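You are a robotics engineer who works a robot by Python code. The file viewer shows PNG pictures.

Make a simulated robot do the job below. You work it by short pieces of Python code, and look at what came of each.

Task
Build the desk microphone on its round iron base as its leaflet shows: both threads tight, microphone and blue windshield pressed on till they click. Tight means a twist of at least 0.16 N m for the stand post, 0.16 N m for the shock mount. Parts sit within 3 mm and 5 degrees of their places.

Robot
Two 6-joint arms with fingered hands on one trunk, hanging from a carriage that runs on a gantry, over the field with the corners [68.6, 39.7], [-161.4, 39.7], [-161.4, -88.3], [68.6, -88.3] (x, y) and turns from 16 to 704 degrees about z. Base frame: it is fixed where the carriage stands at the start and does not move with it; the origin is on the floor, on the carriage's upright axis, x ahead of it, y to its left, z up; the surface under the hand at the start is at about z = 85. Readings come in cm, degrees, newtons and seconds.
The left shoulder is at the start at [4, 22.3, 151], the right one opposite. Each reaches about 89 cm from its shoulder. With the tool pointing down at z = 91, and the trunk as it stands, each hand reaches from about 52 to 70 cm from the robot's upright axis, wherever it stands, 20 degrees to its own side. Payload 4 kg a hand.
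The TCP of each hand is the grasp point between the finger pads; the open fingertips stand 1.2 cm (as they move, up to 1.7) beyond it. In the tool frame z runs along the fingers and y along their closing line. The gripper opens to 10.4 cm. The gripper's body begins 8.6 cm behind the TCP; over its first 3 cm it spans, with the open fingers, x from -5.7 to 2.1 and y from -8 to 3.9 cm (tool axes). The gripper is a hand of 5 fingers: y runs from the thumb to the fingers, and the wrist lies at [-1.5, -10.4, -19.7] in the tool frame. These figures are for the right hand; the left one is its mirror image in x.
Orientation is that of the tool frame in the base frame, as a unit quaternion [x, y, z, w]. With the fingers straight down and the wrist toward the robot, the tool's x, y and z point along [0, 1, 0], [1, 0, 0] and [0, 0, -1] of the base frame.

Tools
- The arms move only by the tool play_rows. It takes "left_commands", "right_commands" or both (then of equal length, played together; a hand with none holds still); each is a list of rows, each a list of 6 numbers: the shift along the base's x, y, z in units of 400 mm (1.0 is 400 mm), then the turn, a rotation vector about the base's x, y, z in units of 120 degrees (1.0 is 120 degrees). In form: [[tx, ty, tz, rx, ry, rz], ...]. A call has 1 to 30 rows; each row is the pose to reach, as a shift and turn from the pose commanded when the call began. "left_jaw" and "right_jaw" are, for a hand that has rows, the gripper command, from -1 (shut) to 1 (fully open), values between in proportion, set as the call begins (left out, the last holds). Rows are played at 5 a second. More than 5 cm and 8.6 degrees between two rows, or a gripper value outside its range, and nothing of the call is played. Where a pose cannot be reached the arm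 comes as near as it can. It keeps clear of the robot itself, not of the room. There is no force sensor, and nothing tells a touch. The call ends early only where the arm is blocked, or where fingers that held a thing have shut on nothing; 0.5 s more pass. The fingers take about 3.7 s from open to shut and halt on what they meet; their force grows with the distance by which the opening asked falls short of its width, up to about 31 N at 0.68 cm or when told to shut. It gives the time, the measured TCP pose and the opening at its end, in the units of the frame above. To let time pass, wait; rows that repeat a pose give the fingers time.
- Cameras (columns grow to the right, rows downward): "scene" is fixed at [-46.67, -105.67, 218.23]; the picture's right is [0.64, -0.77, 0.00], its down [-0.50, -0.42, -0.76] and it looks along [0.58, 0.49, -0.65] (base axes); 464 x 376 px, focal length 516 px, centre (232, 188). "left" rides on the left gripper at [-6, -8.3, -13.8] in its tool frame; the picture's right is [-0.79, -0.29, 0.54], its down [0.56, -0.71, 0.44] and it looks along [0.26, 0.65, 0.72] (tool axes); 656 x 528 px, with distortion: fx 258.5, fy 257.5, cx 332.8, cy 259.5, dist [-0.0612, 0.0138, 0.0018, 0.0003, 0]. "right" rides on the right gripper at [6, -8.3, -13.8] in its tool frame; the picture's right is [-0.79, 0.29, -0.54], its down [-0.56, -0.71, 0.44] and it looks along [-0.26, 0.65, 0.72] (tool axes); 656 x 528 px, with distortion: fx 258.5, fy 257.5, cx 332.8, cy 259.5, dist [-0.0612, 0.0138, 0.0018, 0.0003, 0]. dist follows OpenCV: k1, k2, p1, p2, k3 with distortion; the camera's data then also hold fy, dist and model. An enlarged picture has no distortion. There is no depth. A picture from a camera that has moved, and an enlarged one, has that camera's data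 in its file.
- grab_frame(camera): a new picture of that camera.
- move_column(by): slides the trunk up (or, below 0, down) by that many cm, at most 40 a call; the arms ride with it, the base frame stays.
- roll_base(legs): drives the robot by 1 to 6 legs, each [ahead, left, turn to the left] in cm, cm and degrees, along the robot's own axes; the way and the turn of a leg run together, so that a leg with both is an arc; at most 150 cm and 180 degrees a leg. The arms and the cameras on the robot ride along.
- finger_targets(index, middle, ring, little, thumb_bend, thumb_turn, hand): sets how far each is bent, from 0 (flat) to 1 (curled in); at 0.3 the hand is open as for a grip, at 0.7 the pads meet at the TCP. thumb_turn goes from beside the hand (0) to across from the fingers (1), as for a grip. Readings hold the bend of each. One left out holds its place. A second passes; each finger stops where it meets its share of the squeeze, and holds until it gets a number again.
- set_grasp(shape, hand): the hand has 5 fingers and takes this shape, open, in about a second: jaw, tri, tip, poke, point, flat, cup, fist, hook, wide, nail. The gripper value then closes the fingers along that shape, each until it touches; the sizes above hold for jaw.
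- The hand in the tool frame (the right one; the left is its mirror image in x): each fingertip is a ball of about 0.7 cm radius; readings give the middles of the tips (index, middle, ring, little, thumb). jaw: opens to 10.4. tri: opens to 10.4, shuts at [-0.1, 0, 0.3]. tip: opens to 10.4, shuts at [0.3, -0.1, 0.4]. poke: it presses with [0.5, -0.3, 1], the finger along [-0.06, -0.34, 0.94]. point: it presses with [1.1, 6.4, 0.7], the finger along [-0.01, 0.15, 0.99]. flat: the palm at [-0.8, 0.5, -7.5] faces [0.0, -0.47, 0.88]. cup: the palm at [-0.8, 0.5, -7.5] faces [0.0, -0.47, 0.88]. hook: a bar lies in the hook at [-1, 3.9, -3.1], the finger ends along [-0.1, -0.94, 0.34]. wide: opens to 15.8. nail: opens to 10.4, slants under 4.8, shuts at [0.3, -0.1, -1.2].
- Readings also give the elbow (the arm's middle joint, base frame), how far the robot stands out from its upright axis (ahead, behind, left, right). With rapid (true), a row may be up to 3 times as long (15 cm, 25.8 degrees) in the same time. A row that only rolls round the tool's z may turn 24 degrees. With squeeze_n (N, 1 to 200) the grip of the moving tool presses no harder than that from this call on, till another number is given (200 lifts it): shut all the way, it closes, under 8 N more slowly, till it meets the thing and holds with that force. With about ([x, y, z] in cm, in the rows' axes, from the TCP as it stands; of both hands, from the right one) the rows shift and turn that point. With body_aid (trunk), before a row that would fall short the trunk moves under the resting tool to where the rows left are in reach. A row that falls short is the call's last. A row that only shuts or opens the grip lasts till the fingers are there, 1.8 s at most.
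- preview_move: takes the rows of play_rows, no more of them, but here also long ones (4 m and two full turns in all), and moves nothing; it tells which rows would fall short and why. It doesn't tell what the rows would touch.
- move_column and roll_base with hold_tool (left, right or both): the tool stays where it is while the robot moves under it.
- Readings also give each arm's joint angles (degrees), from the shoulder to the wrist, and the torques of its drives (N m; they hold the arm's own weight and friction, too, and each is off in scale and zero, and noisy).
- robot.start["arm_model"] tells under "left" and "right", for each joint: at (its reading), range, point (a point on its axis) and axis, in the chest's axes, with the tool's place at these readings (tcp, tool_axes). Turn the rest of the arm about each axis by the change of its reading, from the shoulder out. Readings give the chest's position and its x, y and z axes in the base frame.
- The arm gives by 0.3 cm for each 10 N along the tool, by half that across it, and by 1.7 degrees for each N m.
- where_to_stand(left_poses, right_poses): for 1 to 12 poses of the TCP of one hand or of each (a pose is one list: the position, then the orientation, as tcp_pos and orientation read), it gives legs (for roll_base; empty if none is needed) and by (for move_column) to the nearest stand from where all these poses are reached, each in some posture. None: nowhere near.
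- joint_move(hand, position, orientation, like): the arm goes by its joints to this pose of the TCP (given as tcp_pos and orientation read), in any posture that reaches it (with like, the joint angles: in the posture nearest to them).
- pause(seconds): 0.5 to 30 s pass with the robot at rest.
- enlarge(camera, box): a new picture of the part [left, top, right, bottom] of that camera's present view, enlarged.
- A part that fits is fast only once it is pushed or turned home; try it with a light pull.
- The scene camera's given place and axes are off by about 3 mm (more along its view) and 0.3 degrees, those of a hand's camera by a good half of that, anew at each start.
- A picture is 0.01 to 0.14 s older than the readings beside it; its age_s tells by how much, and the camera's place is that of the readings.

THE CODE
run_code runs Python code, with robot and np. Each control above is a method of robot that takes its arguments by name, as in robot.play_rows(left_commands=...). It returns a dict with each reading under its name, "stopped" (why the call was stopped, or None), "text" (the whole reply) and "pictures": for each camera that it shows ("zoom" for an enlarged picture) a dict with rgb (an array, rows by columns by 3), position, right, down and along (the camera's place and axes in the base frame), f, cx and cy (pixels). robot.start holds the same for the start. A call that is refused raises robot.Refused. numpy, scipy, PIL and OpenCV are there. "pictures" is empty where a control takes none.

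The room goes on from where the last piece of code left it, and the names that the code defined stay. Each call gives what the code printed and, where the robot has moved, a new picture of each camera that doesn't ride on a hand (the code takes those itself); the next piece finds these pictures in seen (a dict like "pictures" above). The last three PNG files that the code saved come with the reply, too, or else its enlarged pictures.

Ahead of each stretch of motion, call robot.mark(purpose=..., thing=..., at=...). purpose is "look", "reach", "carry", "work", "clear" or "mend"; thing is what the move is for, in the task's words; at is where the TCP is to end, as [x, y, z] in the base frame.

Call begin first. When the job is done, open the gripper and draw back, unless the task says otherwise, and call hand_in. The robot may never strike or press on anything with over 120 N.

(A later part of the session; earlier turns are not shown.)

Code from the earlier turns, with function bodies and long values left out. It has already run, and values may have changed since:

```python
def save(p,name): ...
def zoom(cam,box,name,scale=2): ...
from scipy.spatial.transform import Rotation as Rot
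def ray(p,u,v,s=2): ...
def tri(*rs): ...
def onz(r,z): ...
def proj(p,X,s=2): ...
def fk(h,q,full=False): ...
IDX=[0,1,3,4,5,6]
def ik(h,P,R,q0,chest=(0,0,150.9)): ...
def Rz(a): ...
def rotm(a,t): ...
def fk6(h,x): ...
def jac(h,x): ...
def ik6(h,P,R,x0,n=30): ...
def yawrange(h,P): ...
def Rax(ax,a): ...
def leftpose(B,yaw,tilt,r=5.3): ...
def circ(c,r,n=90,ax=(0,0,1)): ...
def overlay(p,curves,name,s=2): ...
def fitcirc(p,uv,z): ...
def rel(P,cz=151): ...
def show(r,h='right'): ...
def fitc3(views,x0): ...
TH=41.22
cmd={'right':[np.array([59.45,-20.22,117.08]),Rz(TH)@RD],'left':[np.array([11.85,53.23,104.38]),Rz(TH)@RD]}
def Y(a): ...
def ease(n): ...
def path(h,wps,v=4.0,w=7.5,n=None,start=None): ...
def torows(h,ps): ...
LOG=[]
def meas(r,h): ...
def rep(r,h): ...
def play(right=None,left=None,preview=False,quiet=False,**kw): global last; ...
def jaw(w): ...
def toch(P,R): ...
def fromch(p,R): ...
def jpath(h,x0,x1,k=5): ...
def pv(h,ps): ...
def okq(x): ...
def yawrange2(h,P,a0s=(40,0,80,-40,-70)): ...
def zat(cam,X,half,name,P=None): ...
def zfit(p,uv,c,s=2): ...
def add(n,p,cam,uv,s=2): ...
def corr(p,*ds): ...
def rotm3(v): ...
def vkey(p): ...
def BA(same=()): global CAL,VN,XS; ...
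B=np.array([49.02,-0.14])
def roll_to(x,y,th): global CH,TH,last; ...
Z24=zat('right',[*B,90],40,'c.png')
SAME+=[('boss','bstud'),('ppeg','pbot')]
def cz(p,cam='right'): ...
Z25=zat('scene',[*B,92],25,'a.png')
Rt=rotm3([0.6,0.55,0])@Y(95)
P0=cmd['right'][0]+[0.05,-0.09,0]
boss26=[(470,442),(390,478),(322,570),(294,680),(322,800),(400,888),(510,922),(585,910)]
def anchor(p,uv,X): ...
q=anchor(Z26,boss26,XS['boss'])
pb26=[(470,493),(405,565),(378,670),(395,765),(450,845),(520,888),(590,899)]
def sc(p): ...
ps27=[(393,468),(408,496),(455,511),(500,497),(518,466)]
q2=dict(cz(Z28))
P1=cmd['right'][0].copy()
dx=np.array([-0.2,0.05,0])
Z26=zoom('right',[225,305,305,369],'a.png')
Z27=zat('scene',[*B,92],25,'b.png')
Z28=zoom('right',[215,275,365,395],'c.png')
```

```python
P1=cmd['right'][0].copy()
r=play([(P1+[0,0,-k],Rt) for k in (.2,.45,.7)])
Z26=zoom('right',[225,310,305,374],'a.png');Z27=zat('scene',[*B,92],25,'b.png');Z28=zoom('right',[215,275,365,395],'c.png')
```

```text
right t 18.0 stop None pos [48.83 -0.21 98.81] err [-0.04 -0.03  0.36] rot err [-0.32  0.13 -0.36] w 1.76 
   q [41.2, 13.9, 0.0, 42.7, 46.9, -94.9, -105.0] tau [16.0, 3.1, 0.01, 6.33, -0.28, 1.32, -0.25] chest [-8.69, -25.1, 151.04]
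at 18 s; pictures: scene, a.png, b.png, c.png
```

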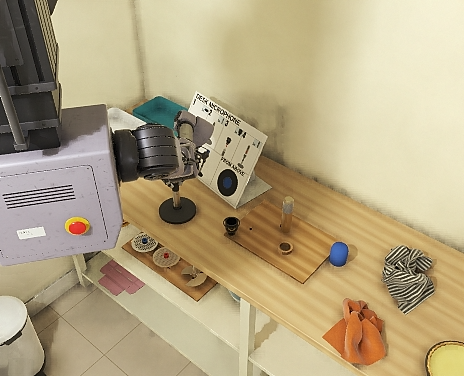

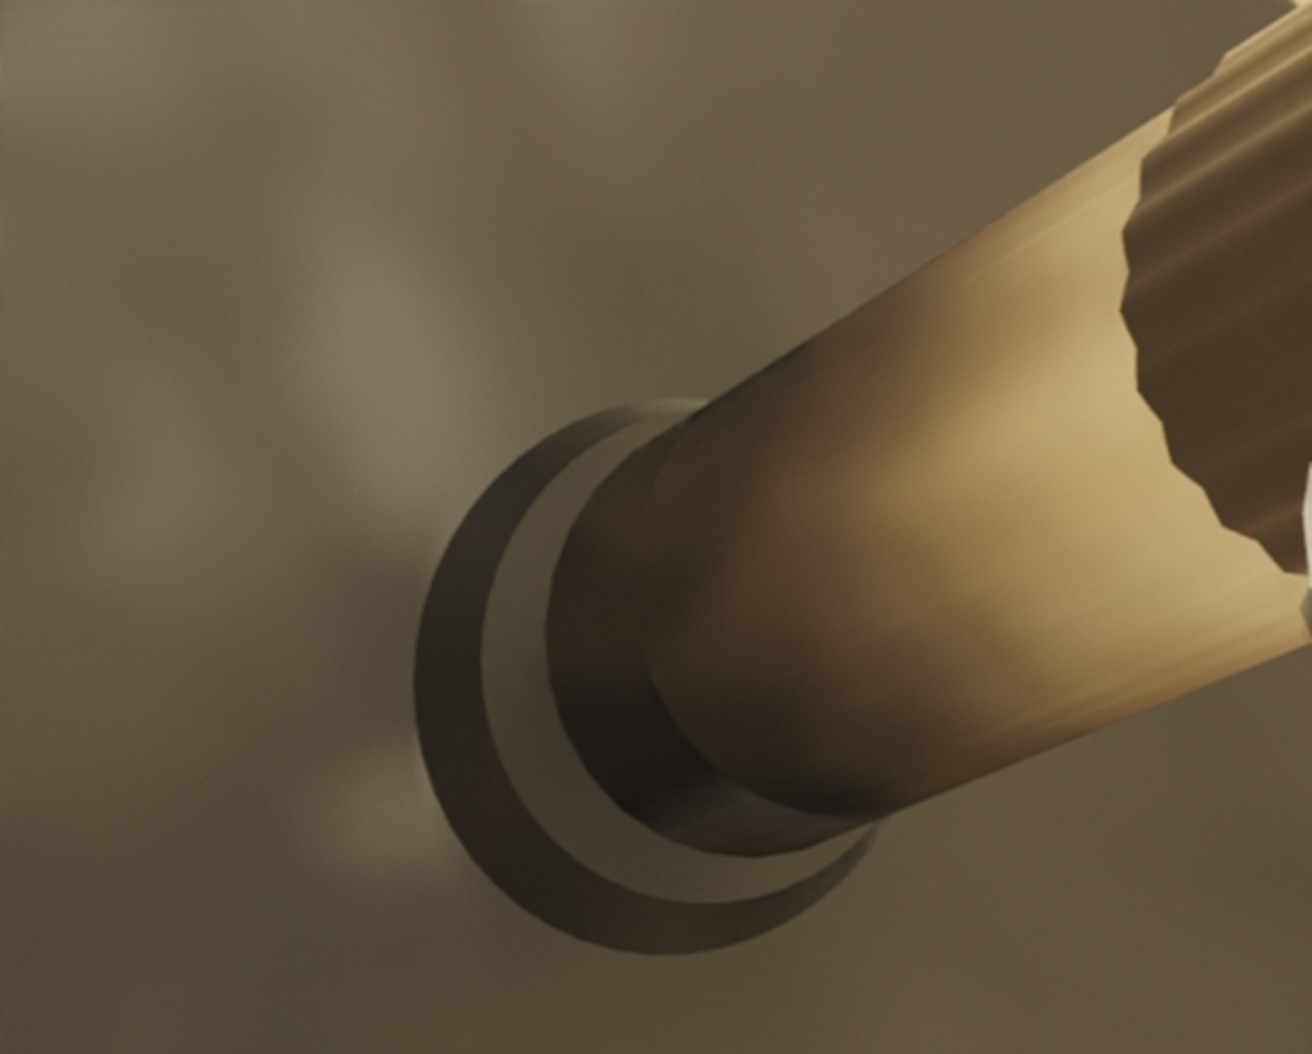

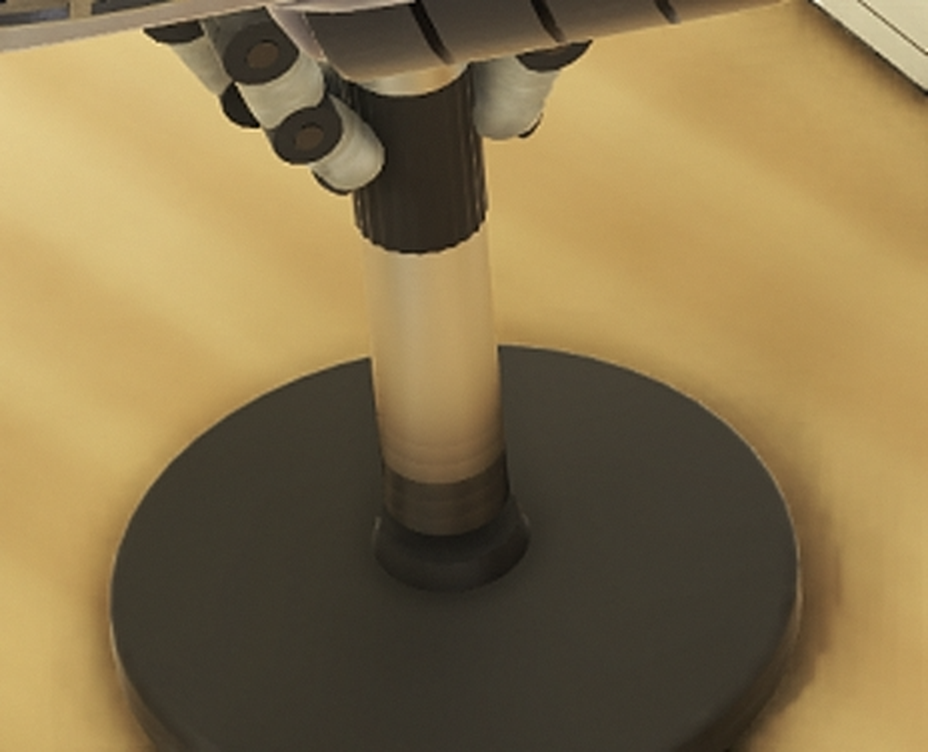

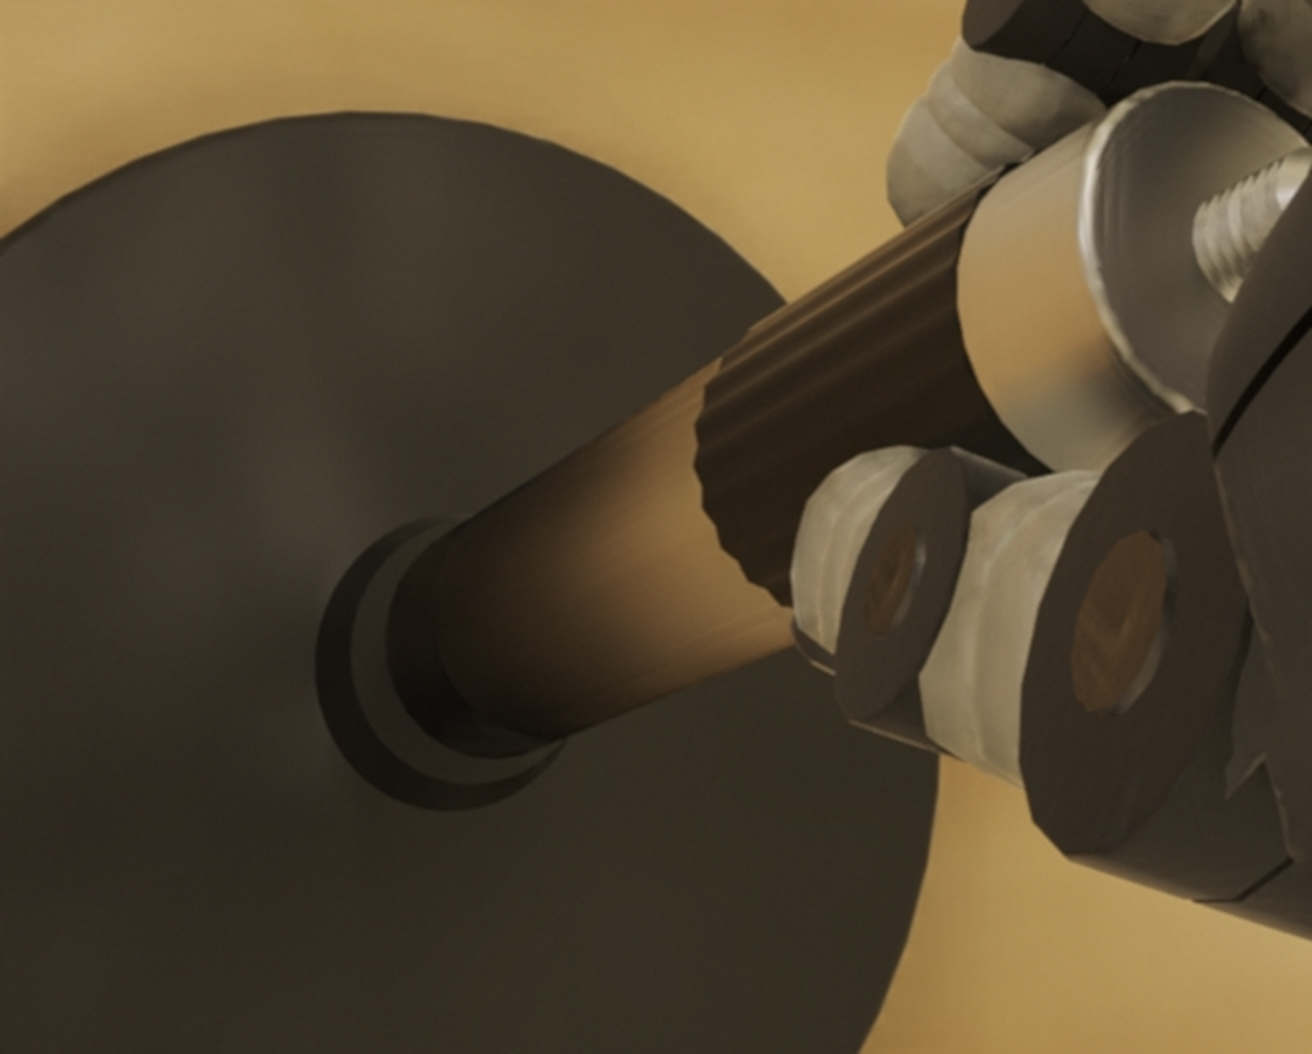

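```python
def grav_feats(q):
    p,R,pts,axs=fk6('right',q);g=np.array([0,0,1.]);F=[]
    for k,pt in [(2,pts[2]),(4,pts[4]),(6,p),(6,pts[5]),(6,p+R[:,0]*10),(6,p+R[:,1]*10)]:
        t=np.cross(pt-pts,g)/100;t=(t*axs).sum(1);t[k:]=0;F.append(t)
    return np.array(F).T
FREE=[robot.start]+[LOG[i][0] for i in (0,1,3,4,6)]
SG=np.array([.45,.45,.3,.07,.07,.04])
def fitg():
    global GW
    A=np.vstack([np.hstack([grav_feats(np.array(r['right_joint angles'])[IDX]),np.eye(6)])/SG[:,None] for r in FREE]);b=np.concatenate([np.array(r['right_joint torques'])[IDX]/SG for r in FREE])
    A=np.vstack([A,np.diag(np.r_[np.ones(6)*.02,1/SG])]);b=np.r_[b,np.zeros(12)]
    GW=np.linalg.lstsq(A,b,rcond=None)[0];return np.std(A@GW-b)
print(fitg())
def wrench(r):
    q=np.array(r['right_joint angles'])[IDX];t=np.array(r['right_joint torques'])[IDX]-np.hstack([grav_feats(q),np.eye(6)])@GW
    J=jac('right',q);J[:3]/=100
    A=np.vstack([J.T/SG[:,None],np.diag([1/30,1/30,1/30,1/.15,1/.15,1/1.])]);w=np.linalg.lstsq(A,np.r_[t/SG,np.zeros(6)],rcond=None)[0]
    print('   hand pushes F',Rz(TH)@w[:3],'M',Rz(TH)@w[3:],'sdMz %.2f'%np.sqrt(np.linalg.inv(A.T@A)[5,5]),'dtau',t);return w
for rr,c in LOG: wrench(rr)
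print(last['right_fingertips'])
q=anchor(Z26,[(640,420),(575,455),(508,548),(481,660),(510,780),(590,870),(700,904),(790,888)],XS['boss'])
pb26=[(635,450),(572,525),(546,625),(565,725),(620,805),(690,846),(755,857)]
for z in (88.5,88.65,88.8): print(z,fitcirc(q,pb26,z))
q2=dict(cz(Z28));q2['position']=q['position']
print(fitcirc(q2,[(1187,82),(1118,108),(1079,205),(1098,315),(1160,397),(1272,115)],101.6))
```

```text
1.3063841097539086
   hand pushes F [-0.39 -0.28  0.05] M [-0.08 -0.02 -0.02] sdMz 0.09 dtau [-0.01 -0.33  0.06 -0.05 -0.15  0.03]
   hand pushes F [ 0.15  0.18 -1.49] M [ 0.04 -0.05 -0.01] sdMz 0.09 dtau [-0.83 -0.19 -0.12 -0.05  0.07 -0.05]
   hand pushes F [0.18 0.3  0.69] M [-0.02  0.04  0.01] sdMz 0.09 dtau [0.73 0.04 0.12 0.05 0.04 0.02]
   hand pushes F [0.4  0.05 0.52] M [0.05 0.09 0.11] sdMz 0.09 dtau [ 0.73  0.21 -0.24  0.08  0.03 -0.05]
   hand pushes F [-0.14  0.15  0.95] M [ 0.05 -0.03 -0.09] sdMz 0.09 dtau [-0.04  0.1   0.78  0.11  0.08  0.04]
   hand pushes F [ 0.22  0.54 -4.85] M [-0.08 -0.05  0.04] sdMz 0.09 dtau [-2.23 -0.72 -0.97 -0.3   0.26 -0.07]
   hand pushes F [ 0.21 -0.3   1.74] M [ 0.09  0.02 -0.07] sdMz 0.09 dtau [ 0.54  0.67  0.64  0.11 -0.01  0.03]
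   hand pushes F [  2.89   4.53 -10.29] M [-0.07 -0.07  0.02] sdMz 0.09 dtau [-2.77 -1.52 -0.71 -0.29  1.54 -0.28]
[[0.72, 1.48, 0.35], [-0.92, 1.54, 0.34], [-2.67, -0.54, -6.62], [-4.35, -0.68, -7.17], [0.11, -1.65, 0.25]]
anchor [49.08 -0.1   1.42] [49.08 -0.17 88.17  1.43]
88.5 (array([49.03, -0.05,  1.27]), np.float64(0.004225512754105543))
88.65 (array([49.05, -0.11,  1.26]), np.float64(0.004199289180233823))
88.8 (array([49.08, -0.17,  1.26]), np.float64(0.004173065598153114))
(array([49.05, -0.  ,  1.27]), np.float64(0.015919739942134914))
at 18 s; pictures: none, as the robot has not moved
```

```python
def torows(h,ps):
    out=[];prev=np.zeros(3)
    for p,R in ps:
        v=np.degrees(Rot.from_matrix(R@cmd[h][1].T).as_rotvec());n=np.linalg.norm(v)
        if n>90:
            v2=v*(n-360)/n
            if np.linalg.norm(v2-prev)<np.linalg.norm(v-prev):v=v2
        prev=v;out.append(np.r_[(p-cmd[h][0])/40,v/120].round(6).tolist())
    return out
def turn(c,ang,dz=0,shift=(0,0),step=8.3,n=None):
    n=n or int(np.ceil(abs(ang)/step+1.6));P,R=cmd['right'];c=np.r_[c,0]
    return [(c+Rz(ang*s)@(P-c)+np.r_[shift,dz]*s,Rz(ang*s)@R) for s in ease(n)]
def yaw(): R=cmd['right'][1];return (np.degrees(np.arctan2(R[1,1],R[0,1]))-TH+180)%360-180
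AX=np.array([48.985,-0.05])
robot.mark(purpose='work',thing='stand post',at=[49.0,-0.1,98.5])
r=play(turn(AX,-100,-0.02,(-0.015,-0.07)));AX+=(-0.015,-0.07);wrench(r);print(r['right_fingertips'])
Z29=zoom('right',[225,310,305,374],'a.png');zat('scene',[*B,92],25,'b.png');Z30=zoom('right',[215,275,365,395],'c.png')
```

```text
right t 21.1 stop None pos [48.7  0.  98.8] err [-0.16 -0.02  0.37] rot err [ 0.34  0.14 -0.2 ] w 1.77 
   q [9.8, 3.9, 0.0, 86.3, 0.3, -58.2, 5.8] tau [11.17, 3.27, -0.17, 6.64, -1.25, 1.03, -0.04] chest [-8.73, -25.07, 151.01]
   hand pushes F [ 4.33  2.19 -6.07] M [-0.03 -0.1  -0.06] sdMz 0.09 dtau [-0.98  0.39 -1.71 -0.19  0.23 -0.07]
[[0.73, 1.41, 0.27], [-0.92, 1.54, 0.34], [-2.67, -0.54, -6.62], [-4.35, -0.68, -7.17], [0.01, -1.64, 0.22]]
at 21 s; pictures: scene, a.png, b.png, c.png
```

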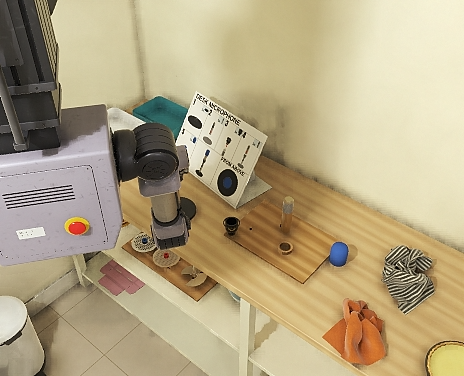

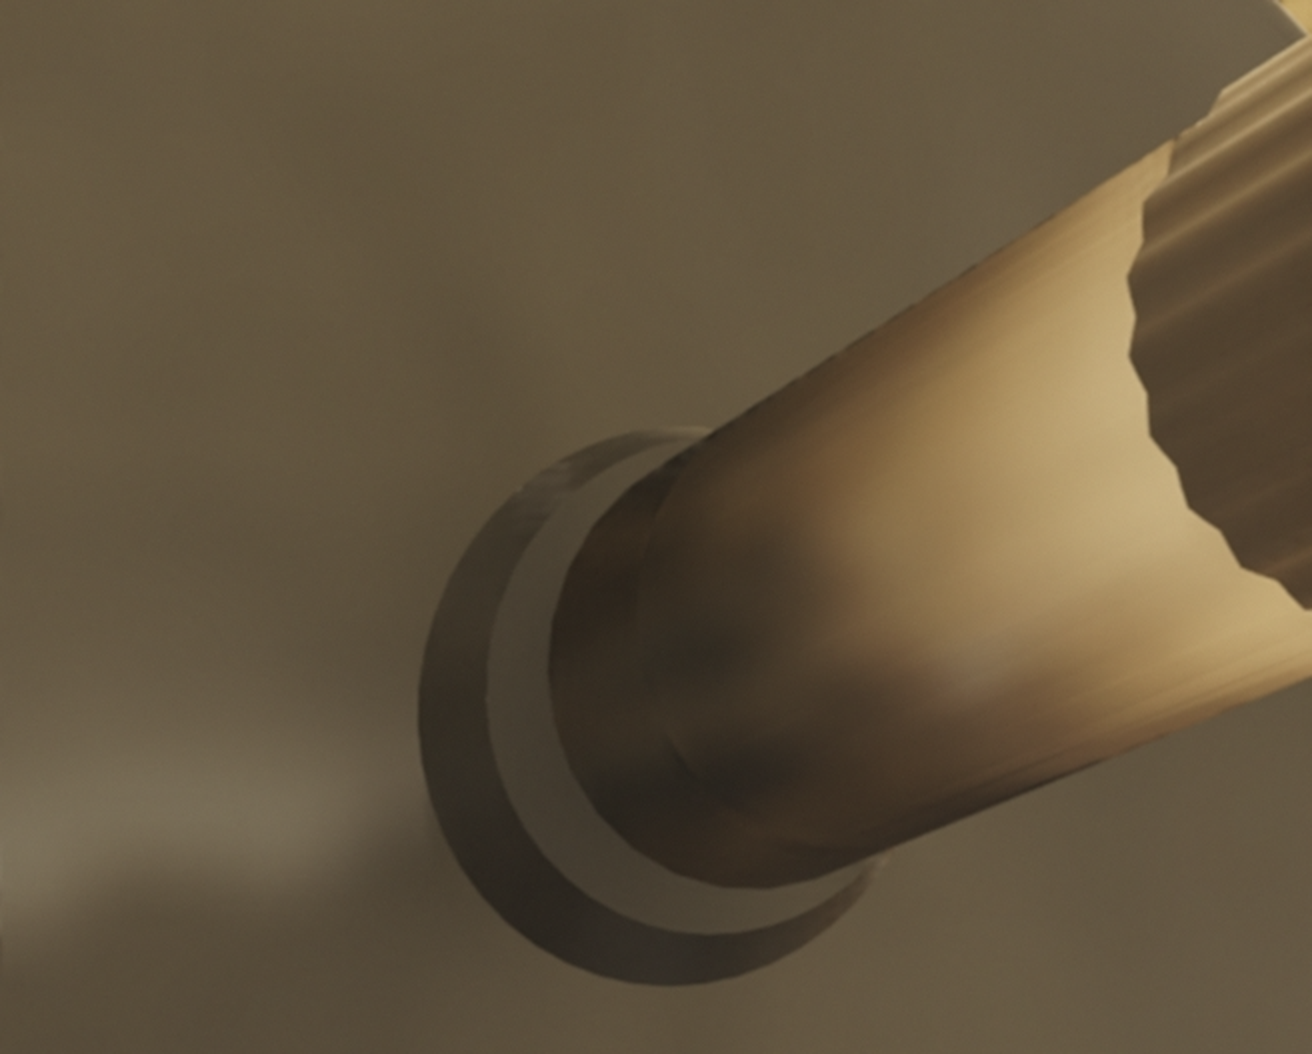

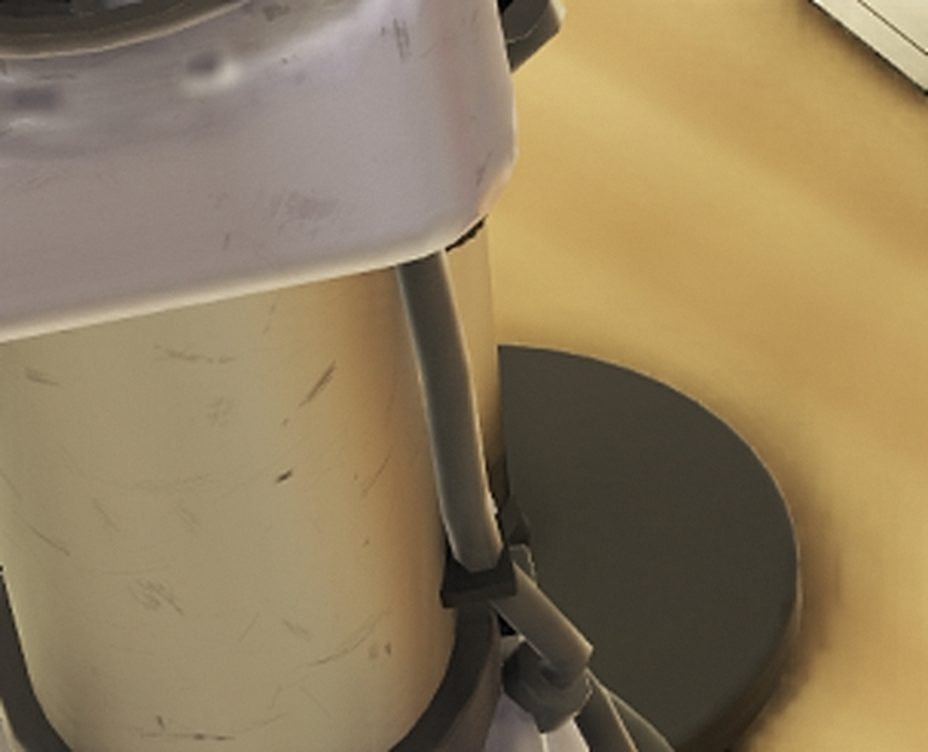

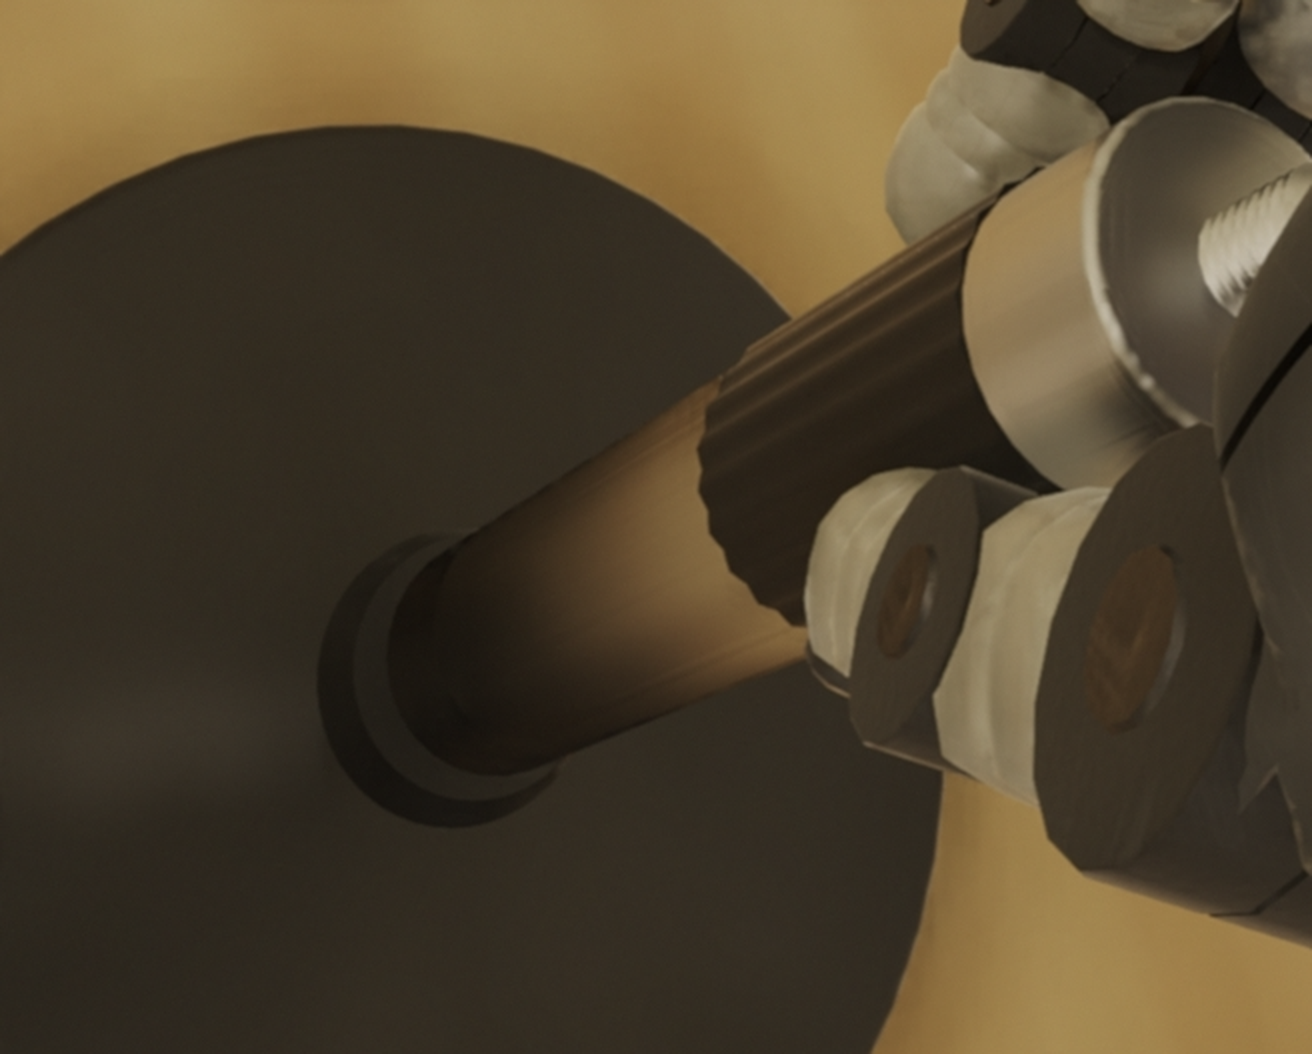

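```python
sh=(-0.08,-0.03)
r=play(turn(AX,-120,-0.02,sh));AX+=sh;wrench(r);print(r['right_fingertips'],yaw())
Z31=zoom('right',[225,310,305,374],'a.png');zat('scene',[*B,92],25,'b.png');Z32=zoom('right',[215,275,365,395],'c.png')
```

```text
right t 24.8 stop None pos [49.09 -0.03 98.8 ] err [0.03 0.09 0.39] rot err [-0.06 -0.33 -0.18] w 1.7 
   q [45.1, -5.8, 0.0, 24.6, -32.3, -96.1, 134.4] tau [17.84, -0.99, -0.15, 6.12, -0.81, 0.2, 0.07] chest [-8.69, -25.07, 151.01]
   hand pushes F [ 0.88  1.74 -5.09] M [-0.02 -0.07 -0.01] sdMz 0.09 dtau [-1.8  -0.78 -0.51  0.56  0.76  0.04]
[[0.73, 1.41, 0.27], [-0.92, 1.54, 0.34], [-2.67, -0.54, -6.62], [-4.35, -0.68, -7.17], [0.01, -1.64, 0.22]] -124.99852054877925
at 25 s; pictures: scene, a.png, b.png, c.png
```

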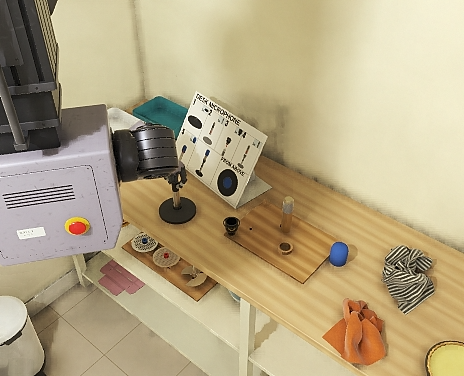

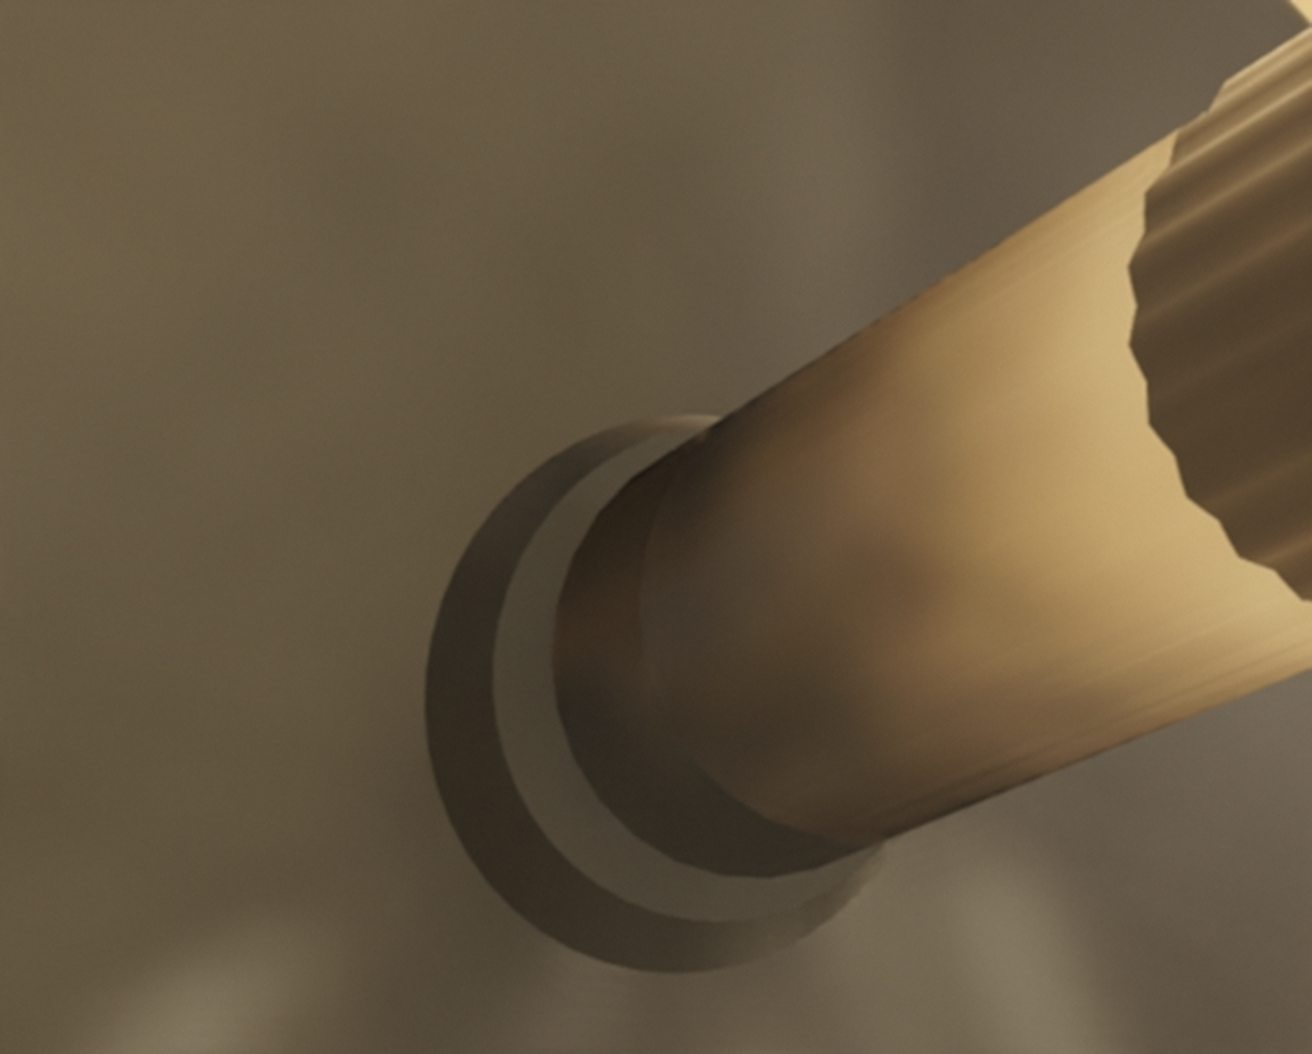

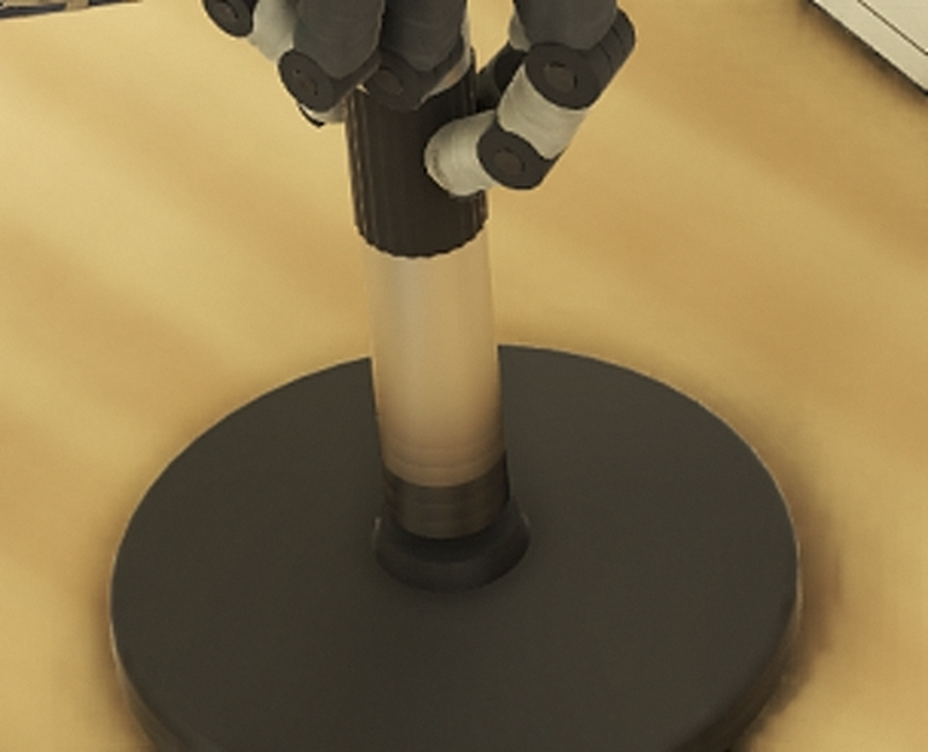

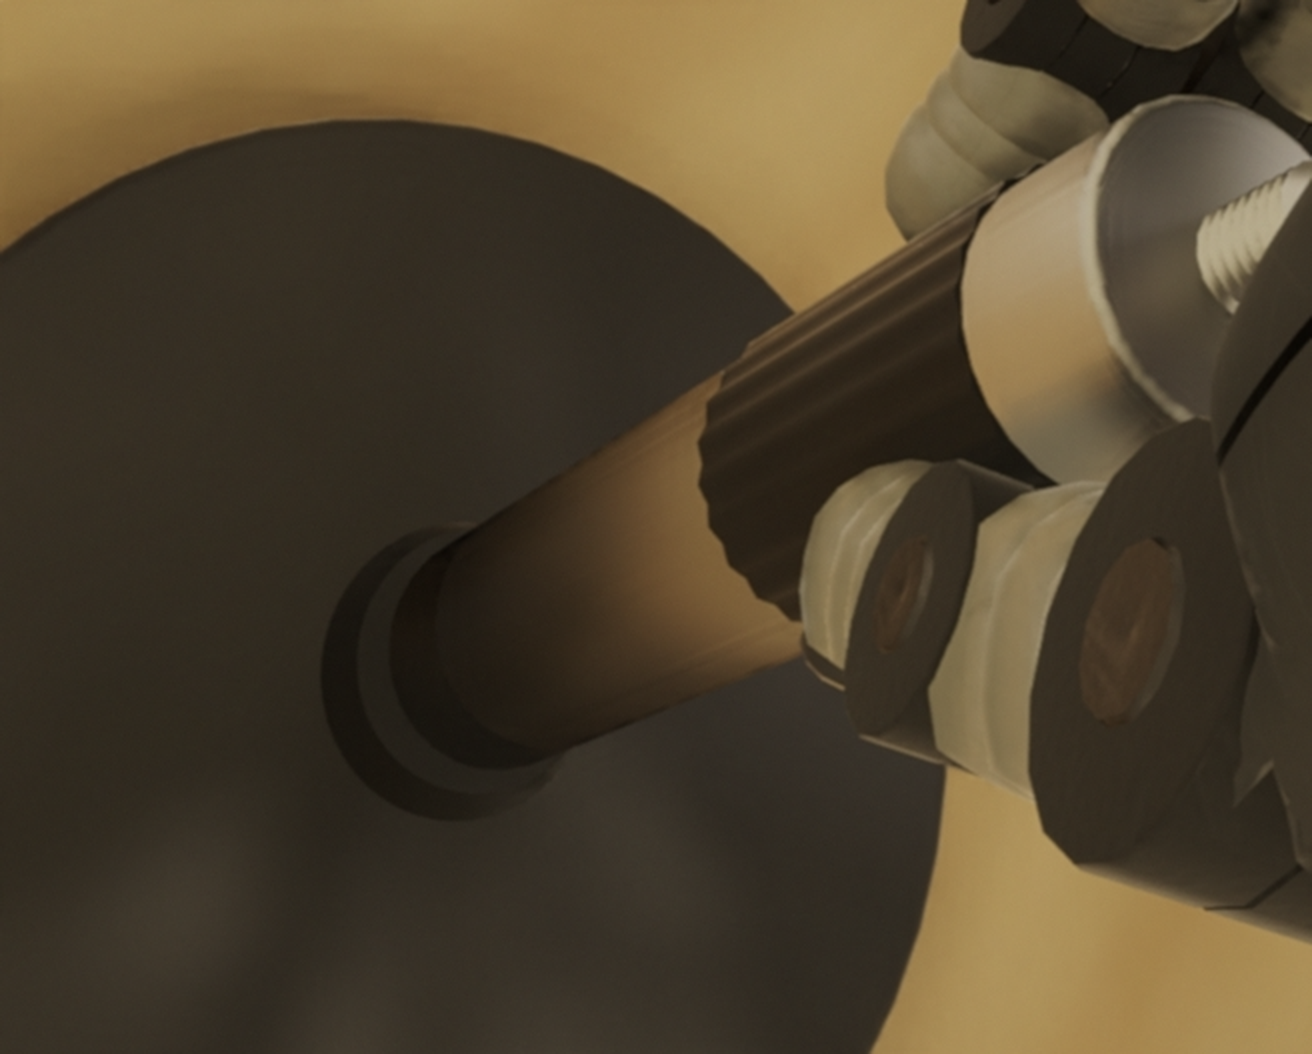

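```python
add('boss',Z26,'right',[(640,420),(575,455),(508,548),(481,660),(510,780),(590,870),(700,904),(790,888)])
add('boss',Z29,'right',[(640,453),(572,495),(512,583),(486,695),(515,812),(597,902),(708,935),(800,918)])
add('boss',Z31,'right',[(650,438),(580,478),(518,570),(492,682),(522,798),(603,888),(715,922),(800,907)])
BA(SAME)
OFF=np.array([-0.14,-0.03,0])
def gp(a,z): R=Y(a);return (np.r_[AX,z]-R@OFF,R)
def back(a0,a1,z0,z1,step=15):
    n=int(np.ceil(abs(a1-a0)/step+1.6));return [gp(a0+(a1-a0)*s,z1) for s in ease(n)]
print(pv('right',[gp(-125,98.7)]+back(-125,100,98.7,98.7)))
r=play([gp(-125,98.7)]*3,right_jaw=jaw(4.4))
print(r['right_fingertips'])
try: r=play(back(-125,100,98.7,98.7))
except robot.Refused as e: print('refused',e)
wrench(last)
zat('scene',[*B,92],25,'b.png');Z33=zoom('right',[215,275,365,395],'c.png')
```

```text
cost 66.61473117720745 141
pstud [ 58.41 -27.5  100.41] [0.05 0.05 0.19]
peg [ 66.37 -35.06  87.36] [0.08 0.06 0.22]
bstud [49.04 -0.14 89.32] [0.04 0.05 0.2 ]
leaf [ 64.21 -15.13  86.33] [0.09 0.1  0.25]
ringc [ 58.15 -42.48  87.73] [0.09 0.07 0.23]
ptop [ 58.41 -27.49  99.26   1.24] [0.05 0.05 0.19 0.01]
mtop [ 52.53 -23.42  92.1    1.85] [0.04 0.04 0.19 0.01]
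mic [ 66.08 -37.33 101.34   1.31] [0.07 0.06 0.19 0.01]
pbot [ 58.41 -27.48  86.31   1.25] [0.05 0.05 0.21 0.01]
boss [49.04 -0.14 88.15  1.42] [0.04 0.04 0.2  0.01]
ppeg [ 58.41 -27.48  87.57] [0.05 0.05 0.38]
right [-0.   -0.32  0.13  0.08  0.01 -0.25] [0.1  0.09 0.13 0.09 0.08 0.09]
scene [ 0.02  0.04  0.53 -0.07  0.2   0.12] [0.27 0.27 0.36 0.09 0.08 0.11]
left [-0. -0.  0.  0. -0. -0.] [0.18 0.18 0.18 0.18 0.18 0.18]
[ 38.46 -38.27 130.97] [-0.01  0.03  0.02  0.    0.03 -0.01]
[ 38.67  -2.28 112.54] [-0.01 -0.   -0.01 -0.   -0.01  0.  ]
[ 49.33 -21.24 130.88] [ 0.06 -0.04  0.02 -0.08  0.03 -0.03]
[ 50.28 -31.03 118.32] [-0.04 -0.02 -0.01  0.04 -0.06 -0.01]
[ 51.69 -35.44 118.49] [ 0.  0. -0. -0.  0. -0.]
[ 51.7  -35.41 110.34] [ 0.03  0.02 -0.    0.02  0.    0.03]
[ 51.73 -35.66 116.88] [-0.04 -0.03 -0.02  0.03 -0.01 -0.06]
[ 52.37   9.95 112.52] [-0.01 -0.03  0.    0.03 -0.01  0.01]
[ 52.85  -9.88 115.07] [ 0.03  0.02  0.05 -0.    0.05 -0.02]
[ 53.01  -9.9  112.62] [-0.02 -0.   -0.01 -0.   -0.02  0.01]
every row is in reach
right t 25.8 stop None pos [48.77 -0.18 98.77] err [-0.26 -0.04  0.07] rot err [-0.24  0.08 -0.18] w 2.88 
   q [43.5, -5.7, 0.0, 28.1, -31.8, -97.3, 133.2] tau [18.42, -1.23, -0.29, 7.21, -1.29, -0.51, 0.02] chest [-8.71, -25.07, 151.01]
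[[0.79, 2.17, 0.41], [-1.0, 2.11, 0.37], [-2.7, -0.63, -6.4], [-4.32, -0.79, -6.92], [0.05, -2.39, 0.36]]
right t 29.7 stop None pos [48.65 -0.32 98.7 ] err [-0.15 -0.06  0.  ] rot err [ 0.04  0.16 -0.07] w 4.47 
   q [43.3, 12.9, 0.0, 39.0, 44.2, -96.3, -110.1] tau [18.89, 4.31, -0.02, 6.79, -0.11, -0.29, 0.09] chest [-8.72, -25.08, 151.01]
   hand pushes F [-0.14 -0.21 -0.24] M [-0.01 -0.   -0.06] sdMz 0.08 dtau [-0.24  0.02 -0.15 -0.03 -0.01  0.06]
at 30 s; pictures: scene, b.png, c.png
```

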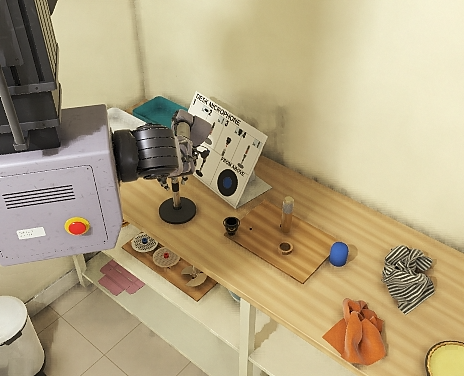

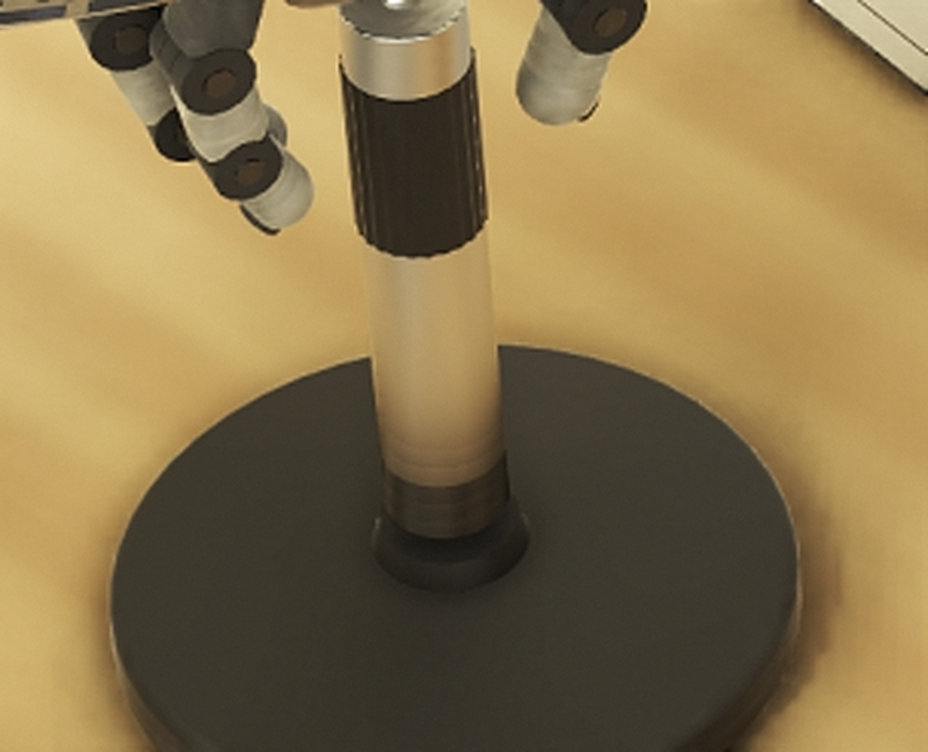

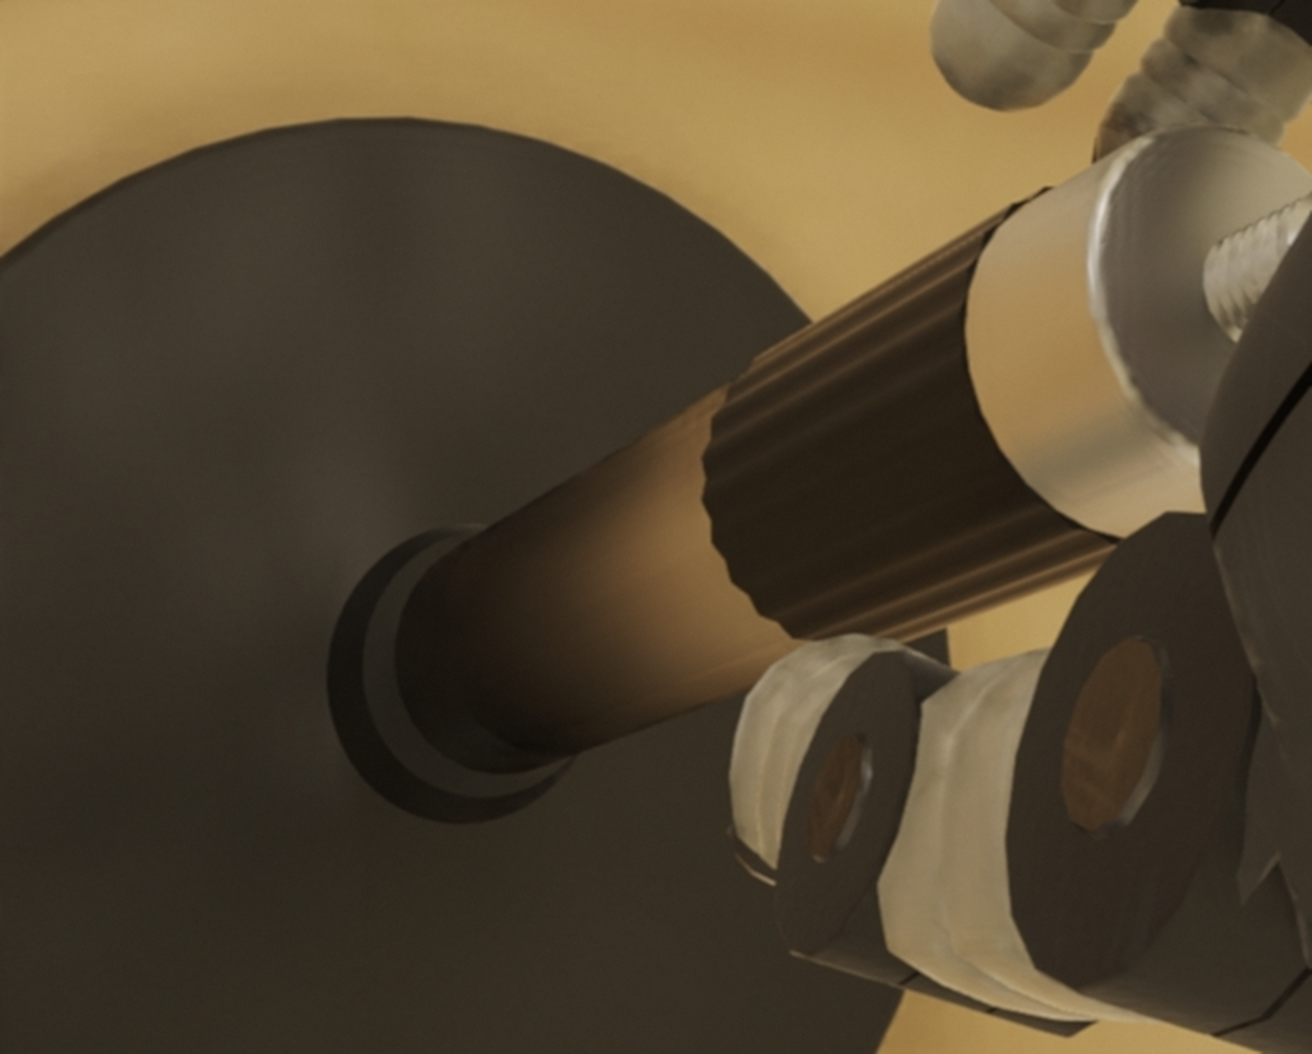

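```python
FREE.append(last);fitg()
def edge_v(p,u0,u1,v0,v1):
    g=np.asarray(p['rgb'],float).mean(2)[v0//2:v1//2,u0//2:u1//2].mean(1);d=np.abs(np.diff(g));k=d.argmax();i=np.arange(max(k-2,0),min(k+3,len(d)));return round(2*(v0//2+1+(d[i]*i).sum()/d[i].sum()),1)
def band(name='b.png'):
    p=zat('scene',[*B,92],25,name);print('band edge',edge_v(p,405,435,235,300),'base top edge',edge_v(p,540,560,330,370));return p
print(edge_v(Z27,405,435,235,300));band()
AX=np.array([49.13,-0.1]);OFF=np.array([-0.17,-0.03,0])
def grip(a,z,sq=20):
    r=play([gp(a,z)],right_jaw=-1,squeeze_n=sq);return r
def stroke(a0,a1,z0,z1,step=12):
    n=int(np.ceil(abs(a1-a0)/step+1.6));r=play([gp(a0+(a1-a0)*s,z0+(z1-z0)*s) for s in ease(n)]);wrench(r);return r
r=play([gp(100,98.7)]*5,right_jaw=-1,squeeze_n=20);wrench(r);print(r['right_fingertips'])
Z34=zoom('right',[215,275,365,395],'a.png')
if r['right_gripper_width']<1.95:
    stroke(100,-125,98.7,98.55);band();Z35=zoom('right',[215,275,365,395],'c.png')
```

```text
253.5
band edge 257.5 base top edge 349.6
right t 31.2 stop None pos [48.91 -0.22 98.75] err [-0.12  0.02  0.05] rot err [-0.06  0.1  -0.38] w 1.94 
   q [44.4, 13.0, 0.0, 37.0, 43.9, -95.7, -110.8] tau [18.5, 5.07, -0.48, 6.44, -0.22, -0.23, 0.06] chest [-8.71, -25.06, 151.01]
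   hand pushes F [ 0.42 -0.71 -1.17] M [ 0.08  0.05 -0.07] sdMz 0.08 dtau [-0.73  0.78 -0.44 -0.12  0.06  0.02]
[[0.73, 1.7, 0.35], [-1.07, 1.7, 0.37], [-2.57, -0.74, -5.57], [-4.21, -0.89, -6.23], [0.07, -1.8, 0.26]]
right t 35.9 stop None pos [49.01 -0.15 98.61] err [-0.29 -0.07  0.06] rot err [-0.21 -0.15 -0.18] w 1.64 
   q [44.5, -5.7, 0.0, 25.9, -31.9, -96.0, 134.1] tau [18.24, 1.87, 0.08, 6.67, -1.35, 1.27, 0.29] chest [-8.74, -25.07, 151.01]
   hand pushes F [ 7.07  2.53 -8.51] M [-0.01 -0.06 -0.03] sdMz 0.08 dtau [-1.3   2.03 -0.02  0.01  1.77  0.24]
band edge 259.7 base top edge 349.4
at 36 s; pictures: scene, a.png, b.png, c.png
```

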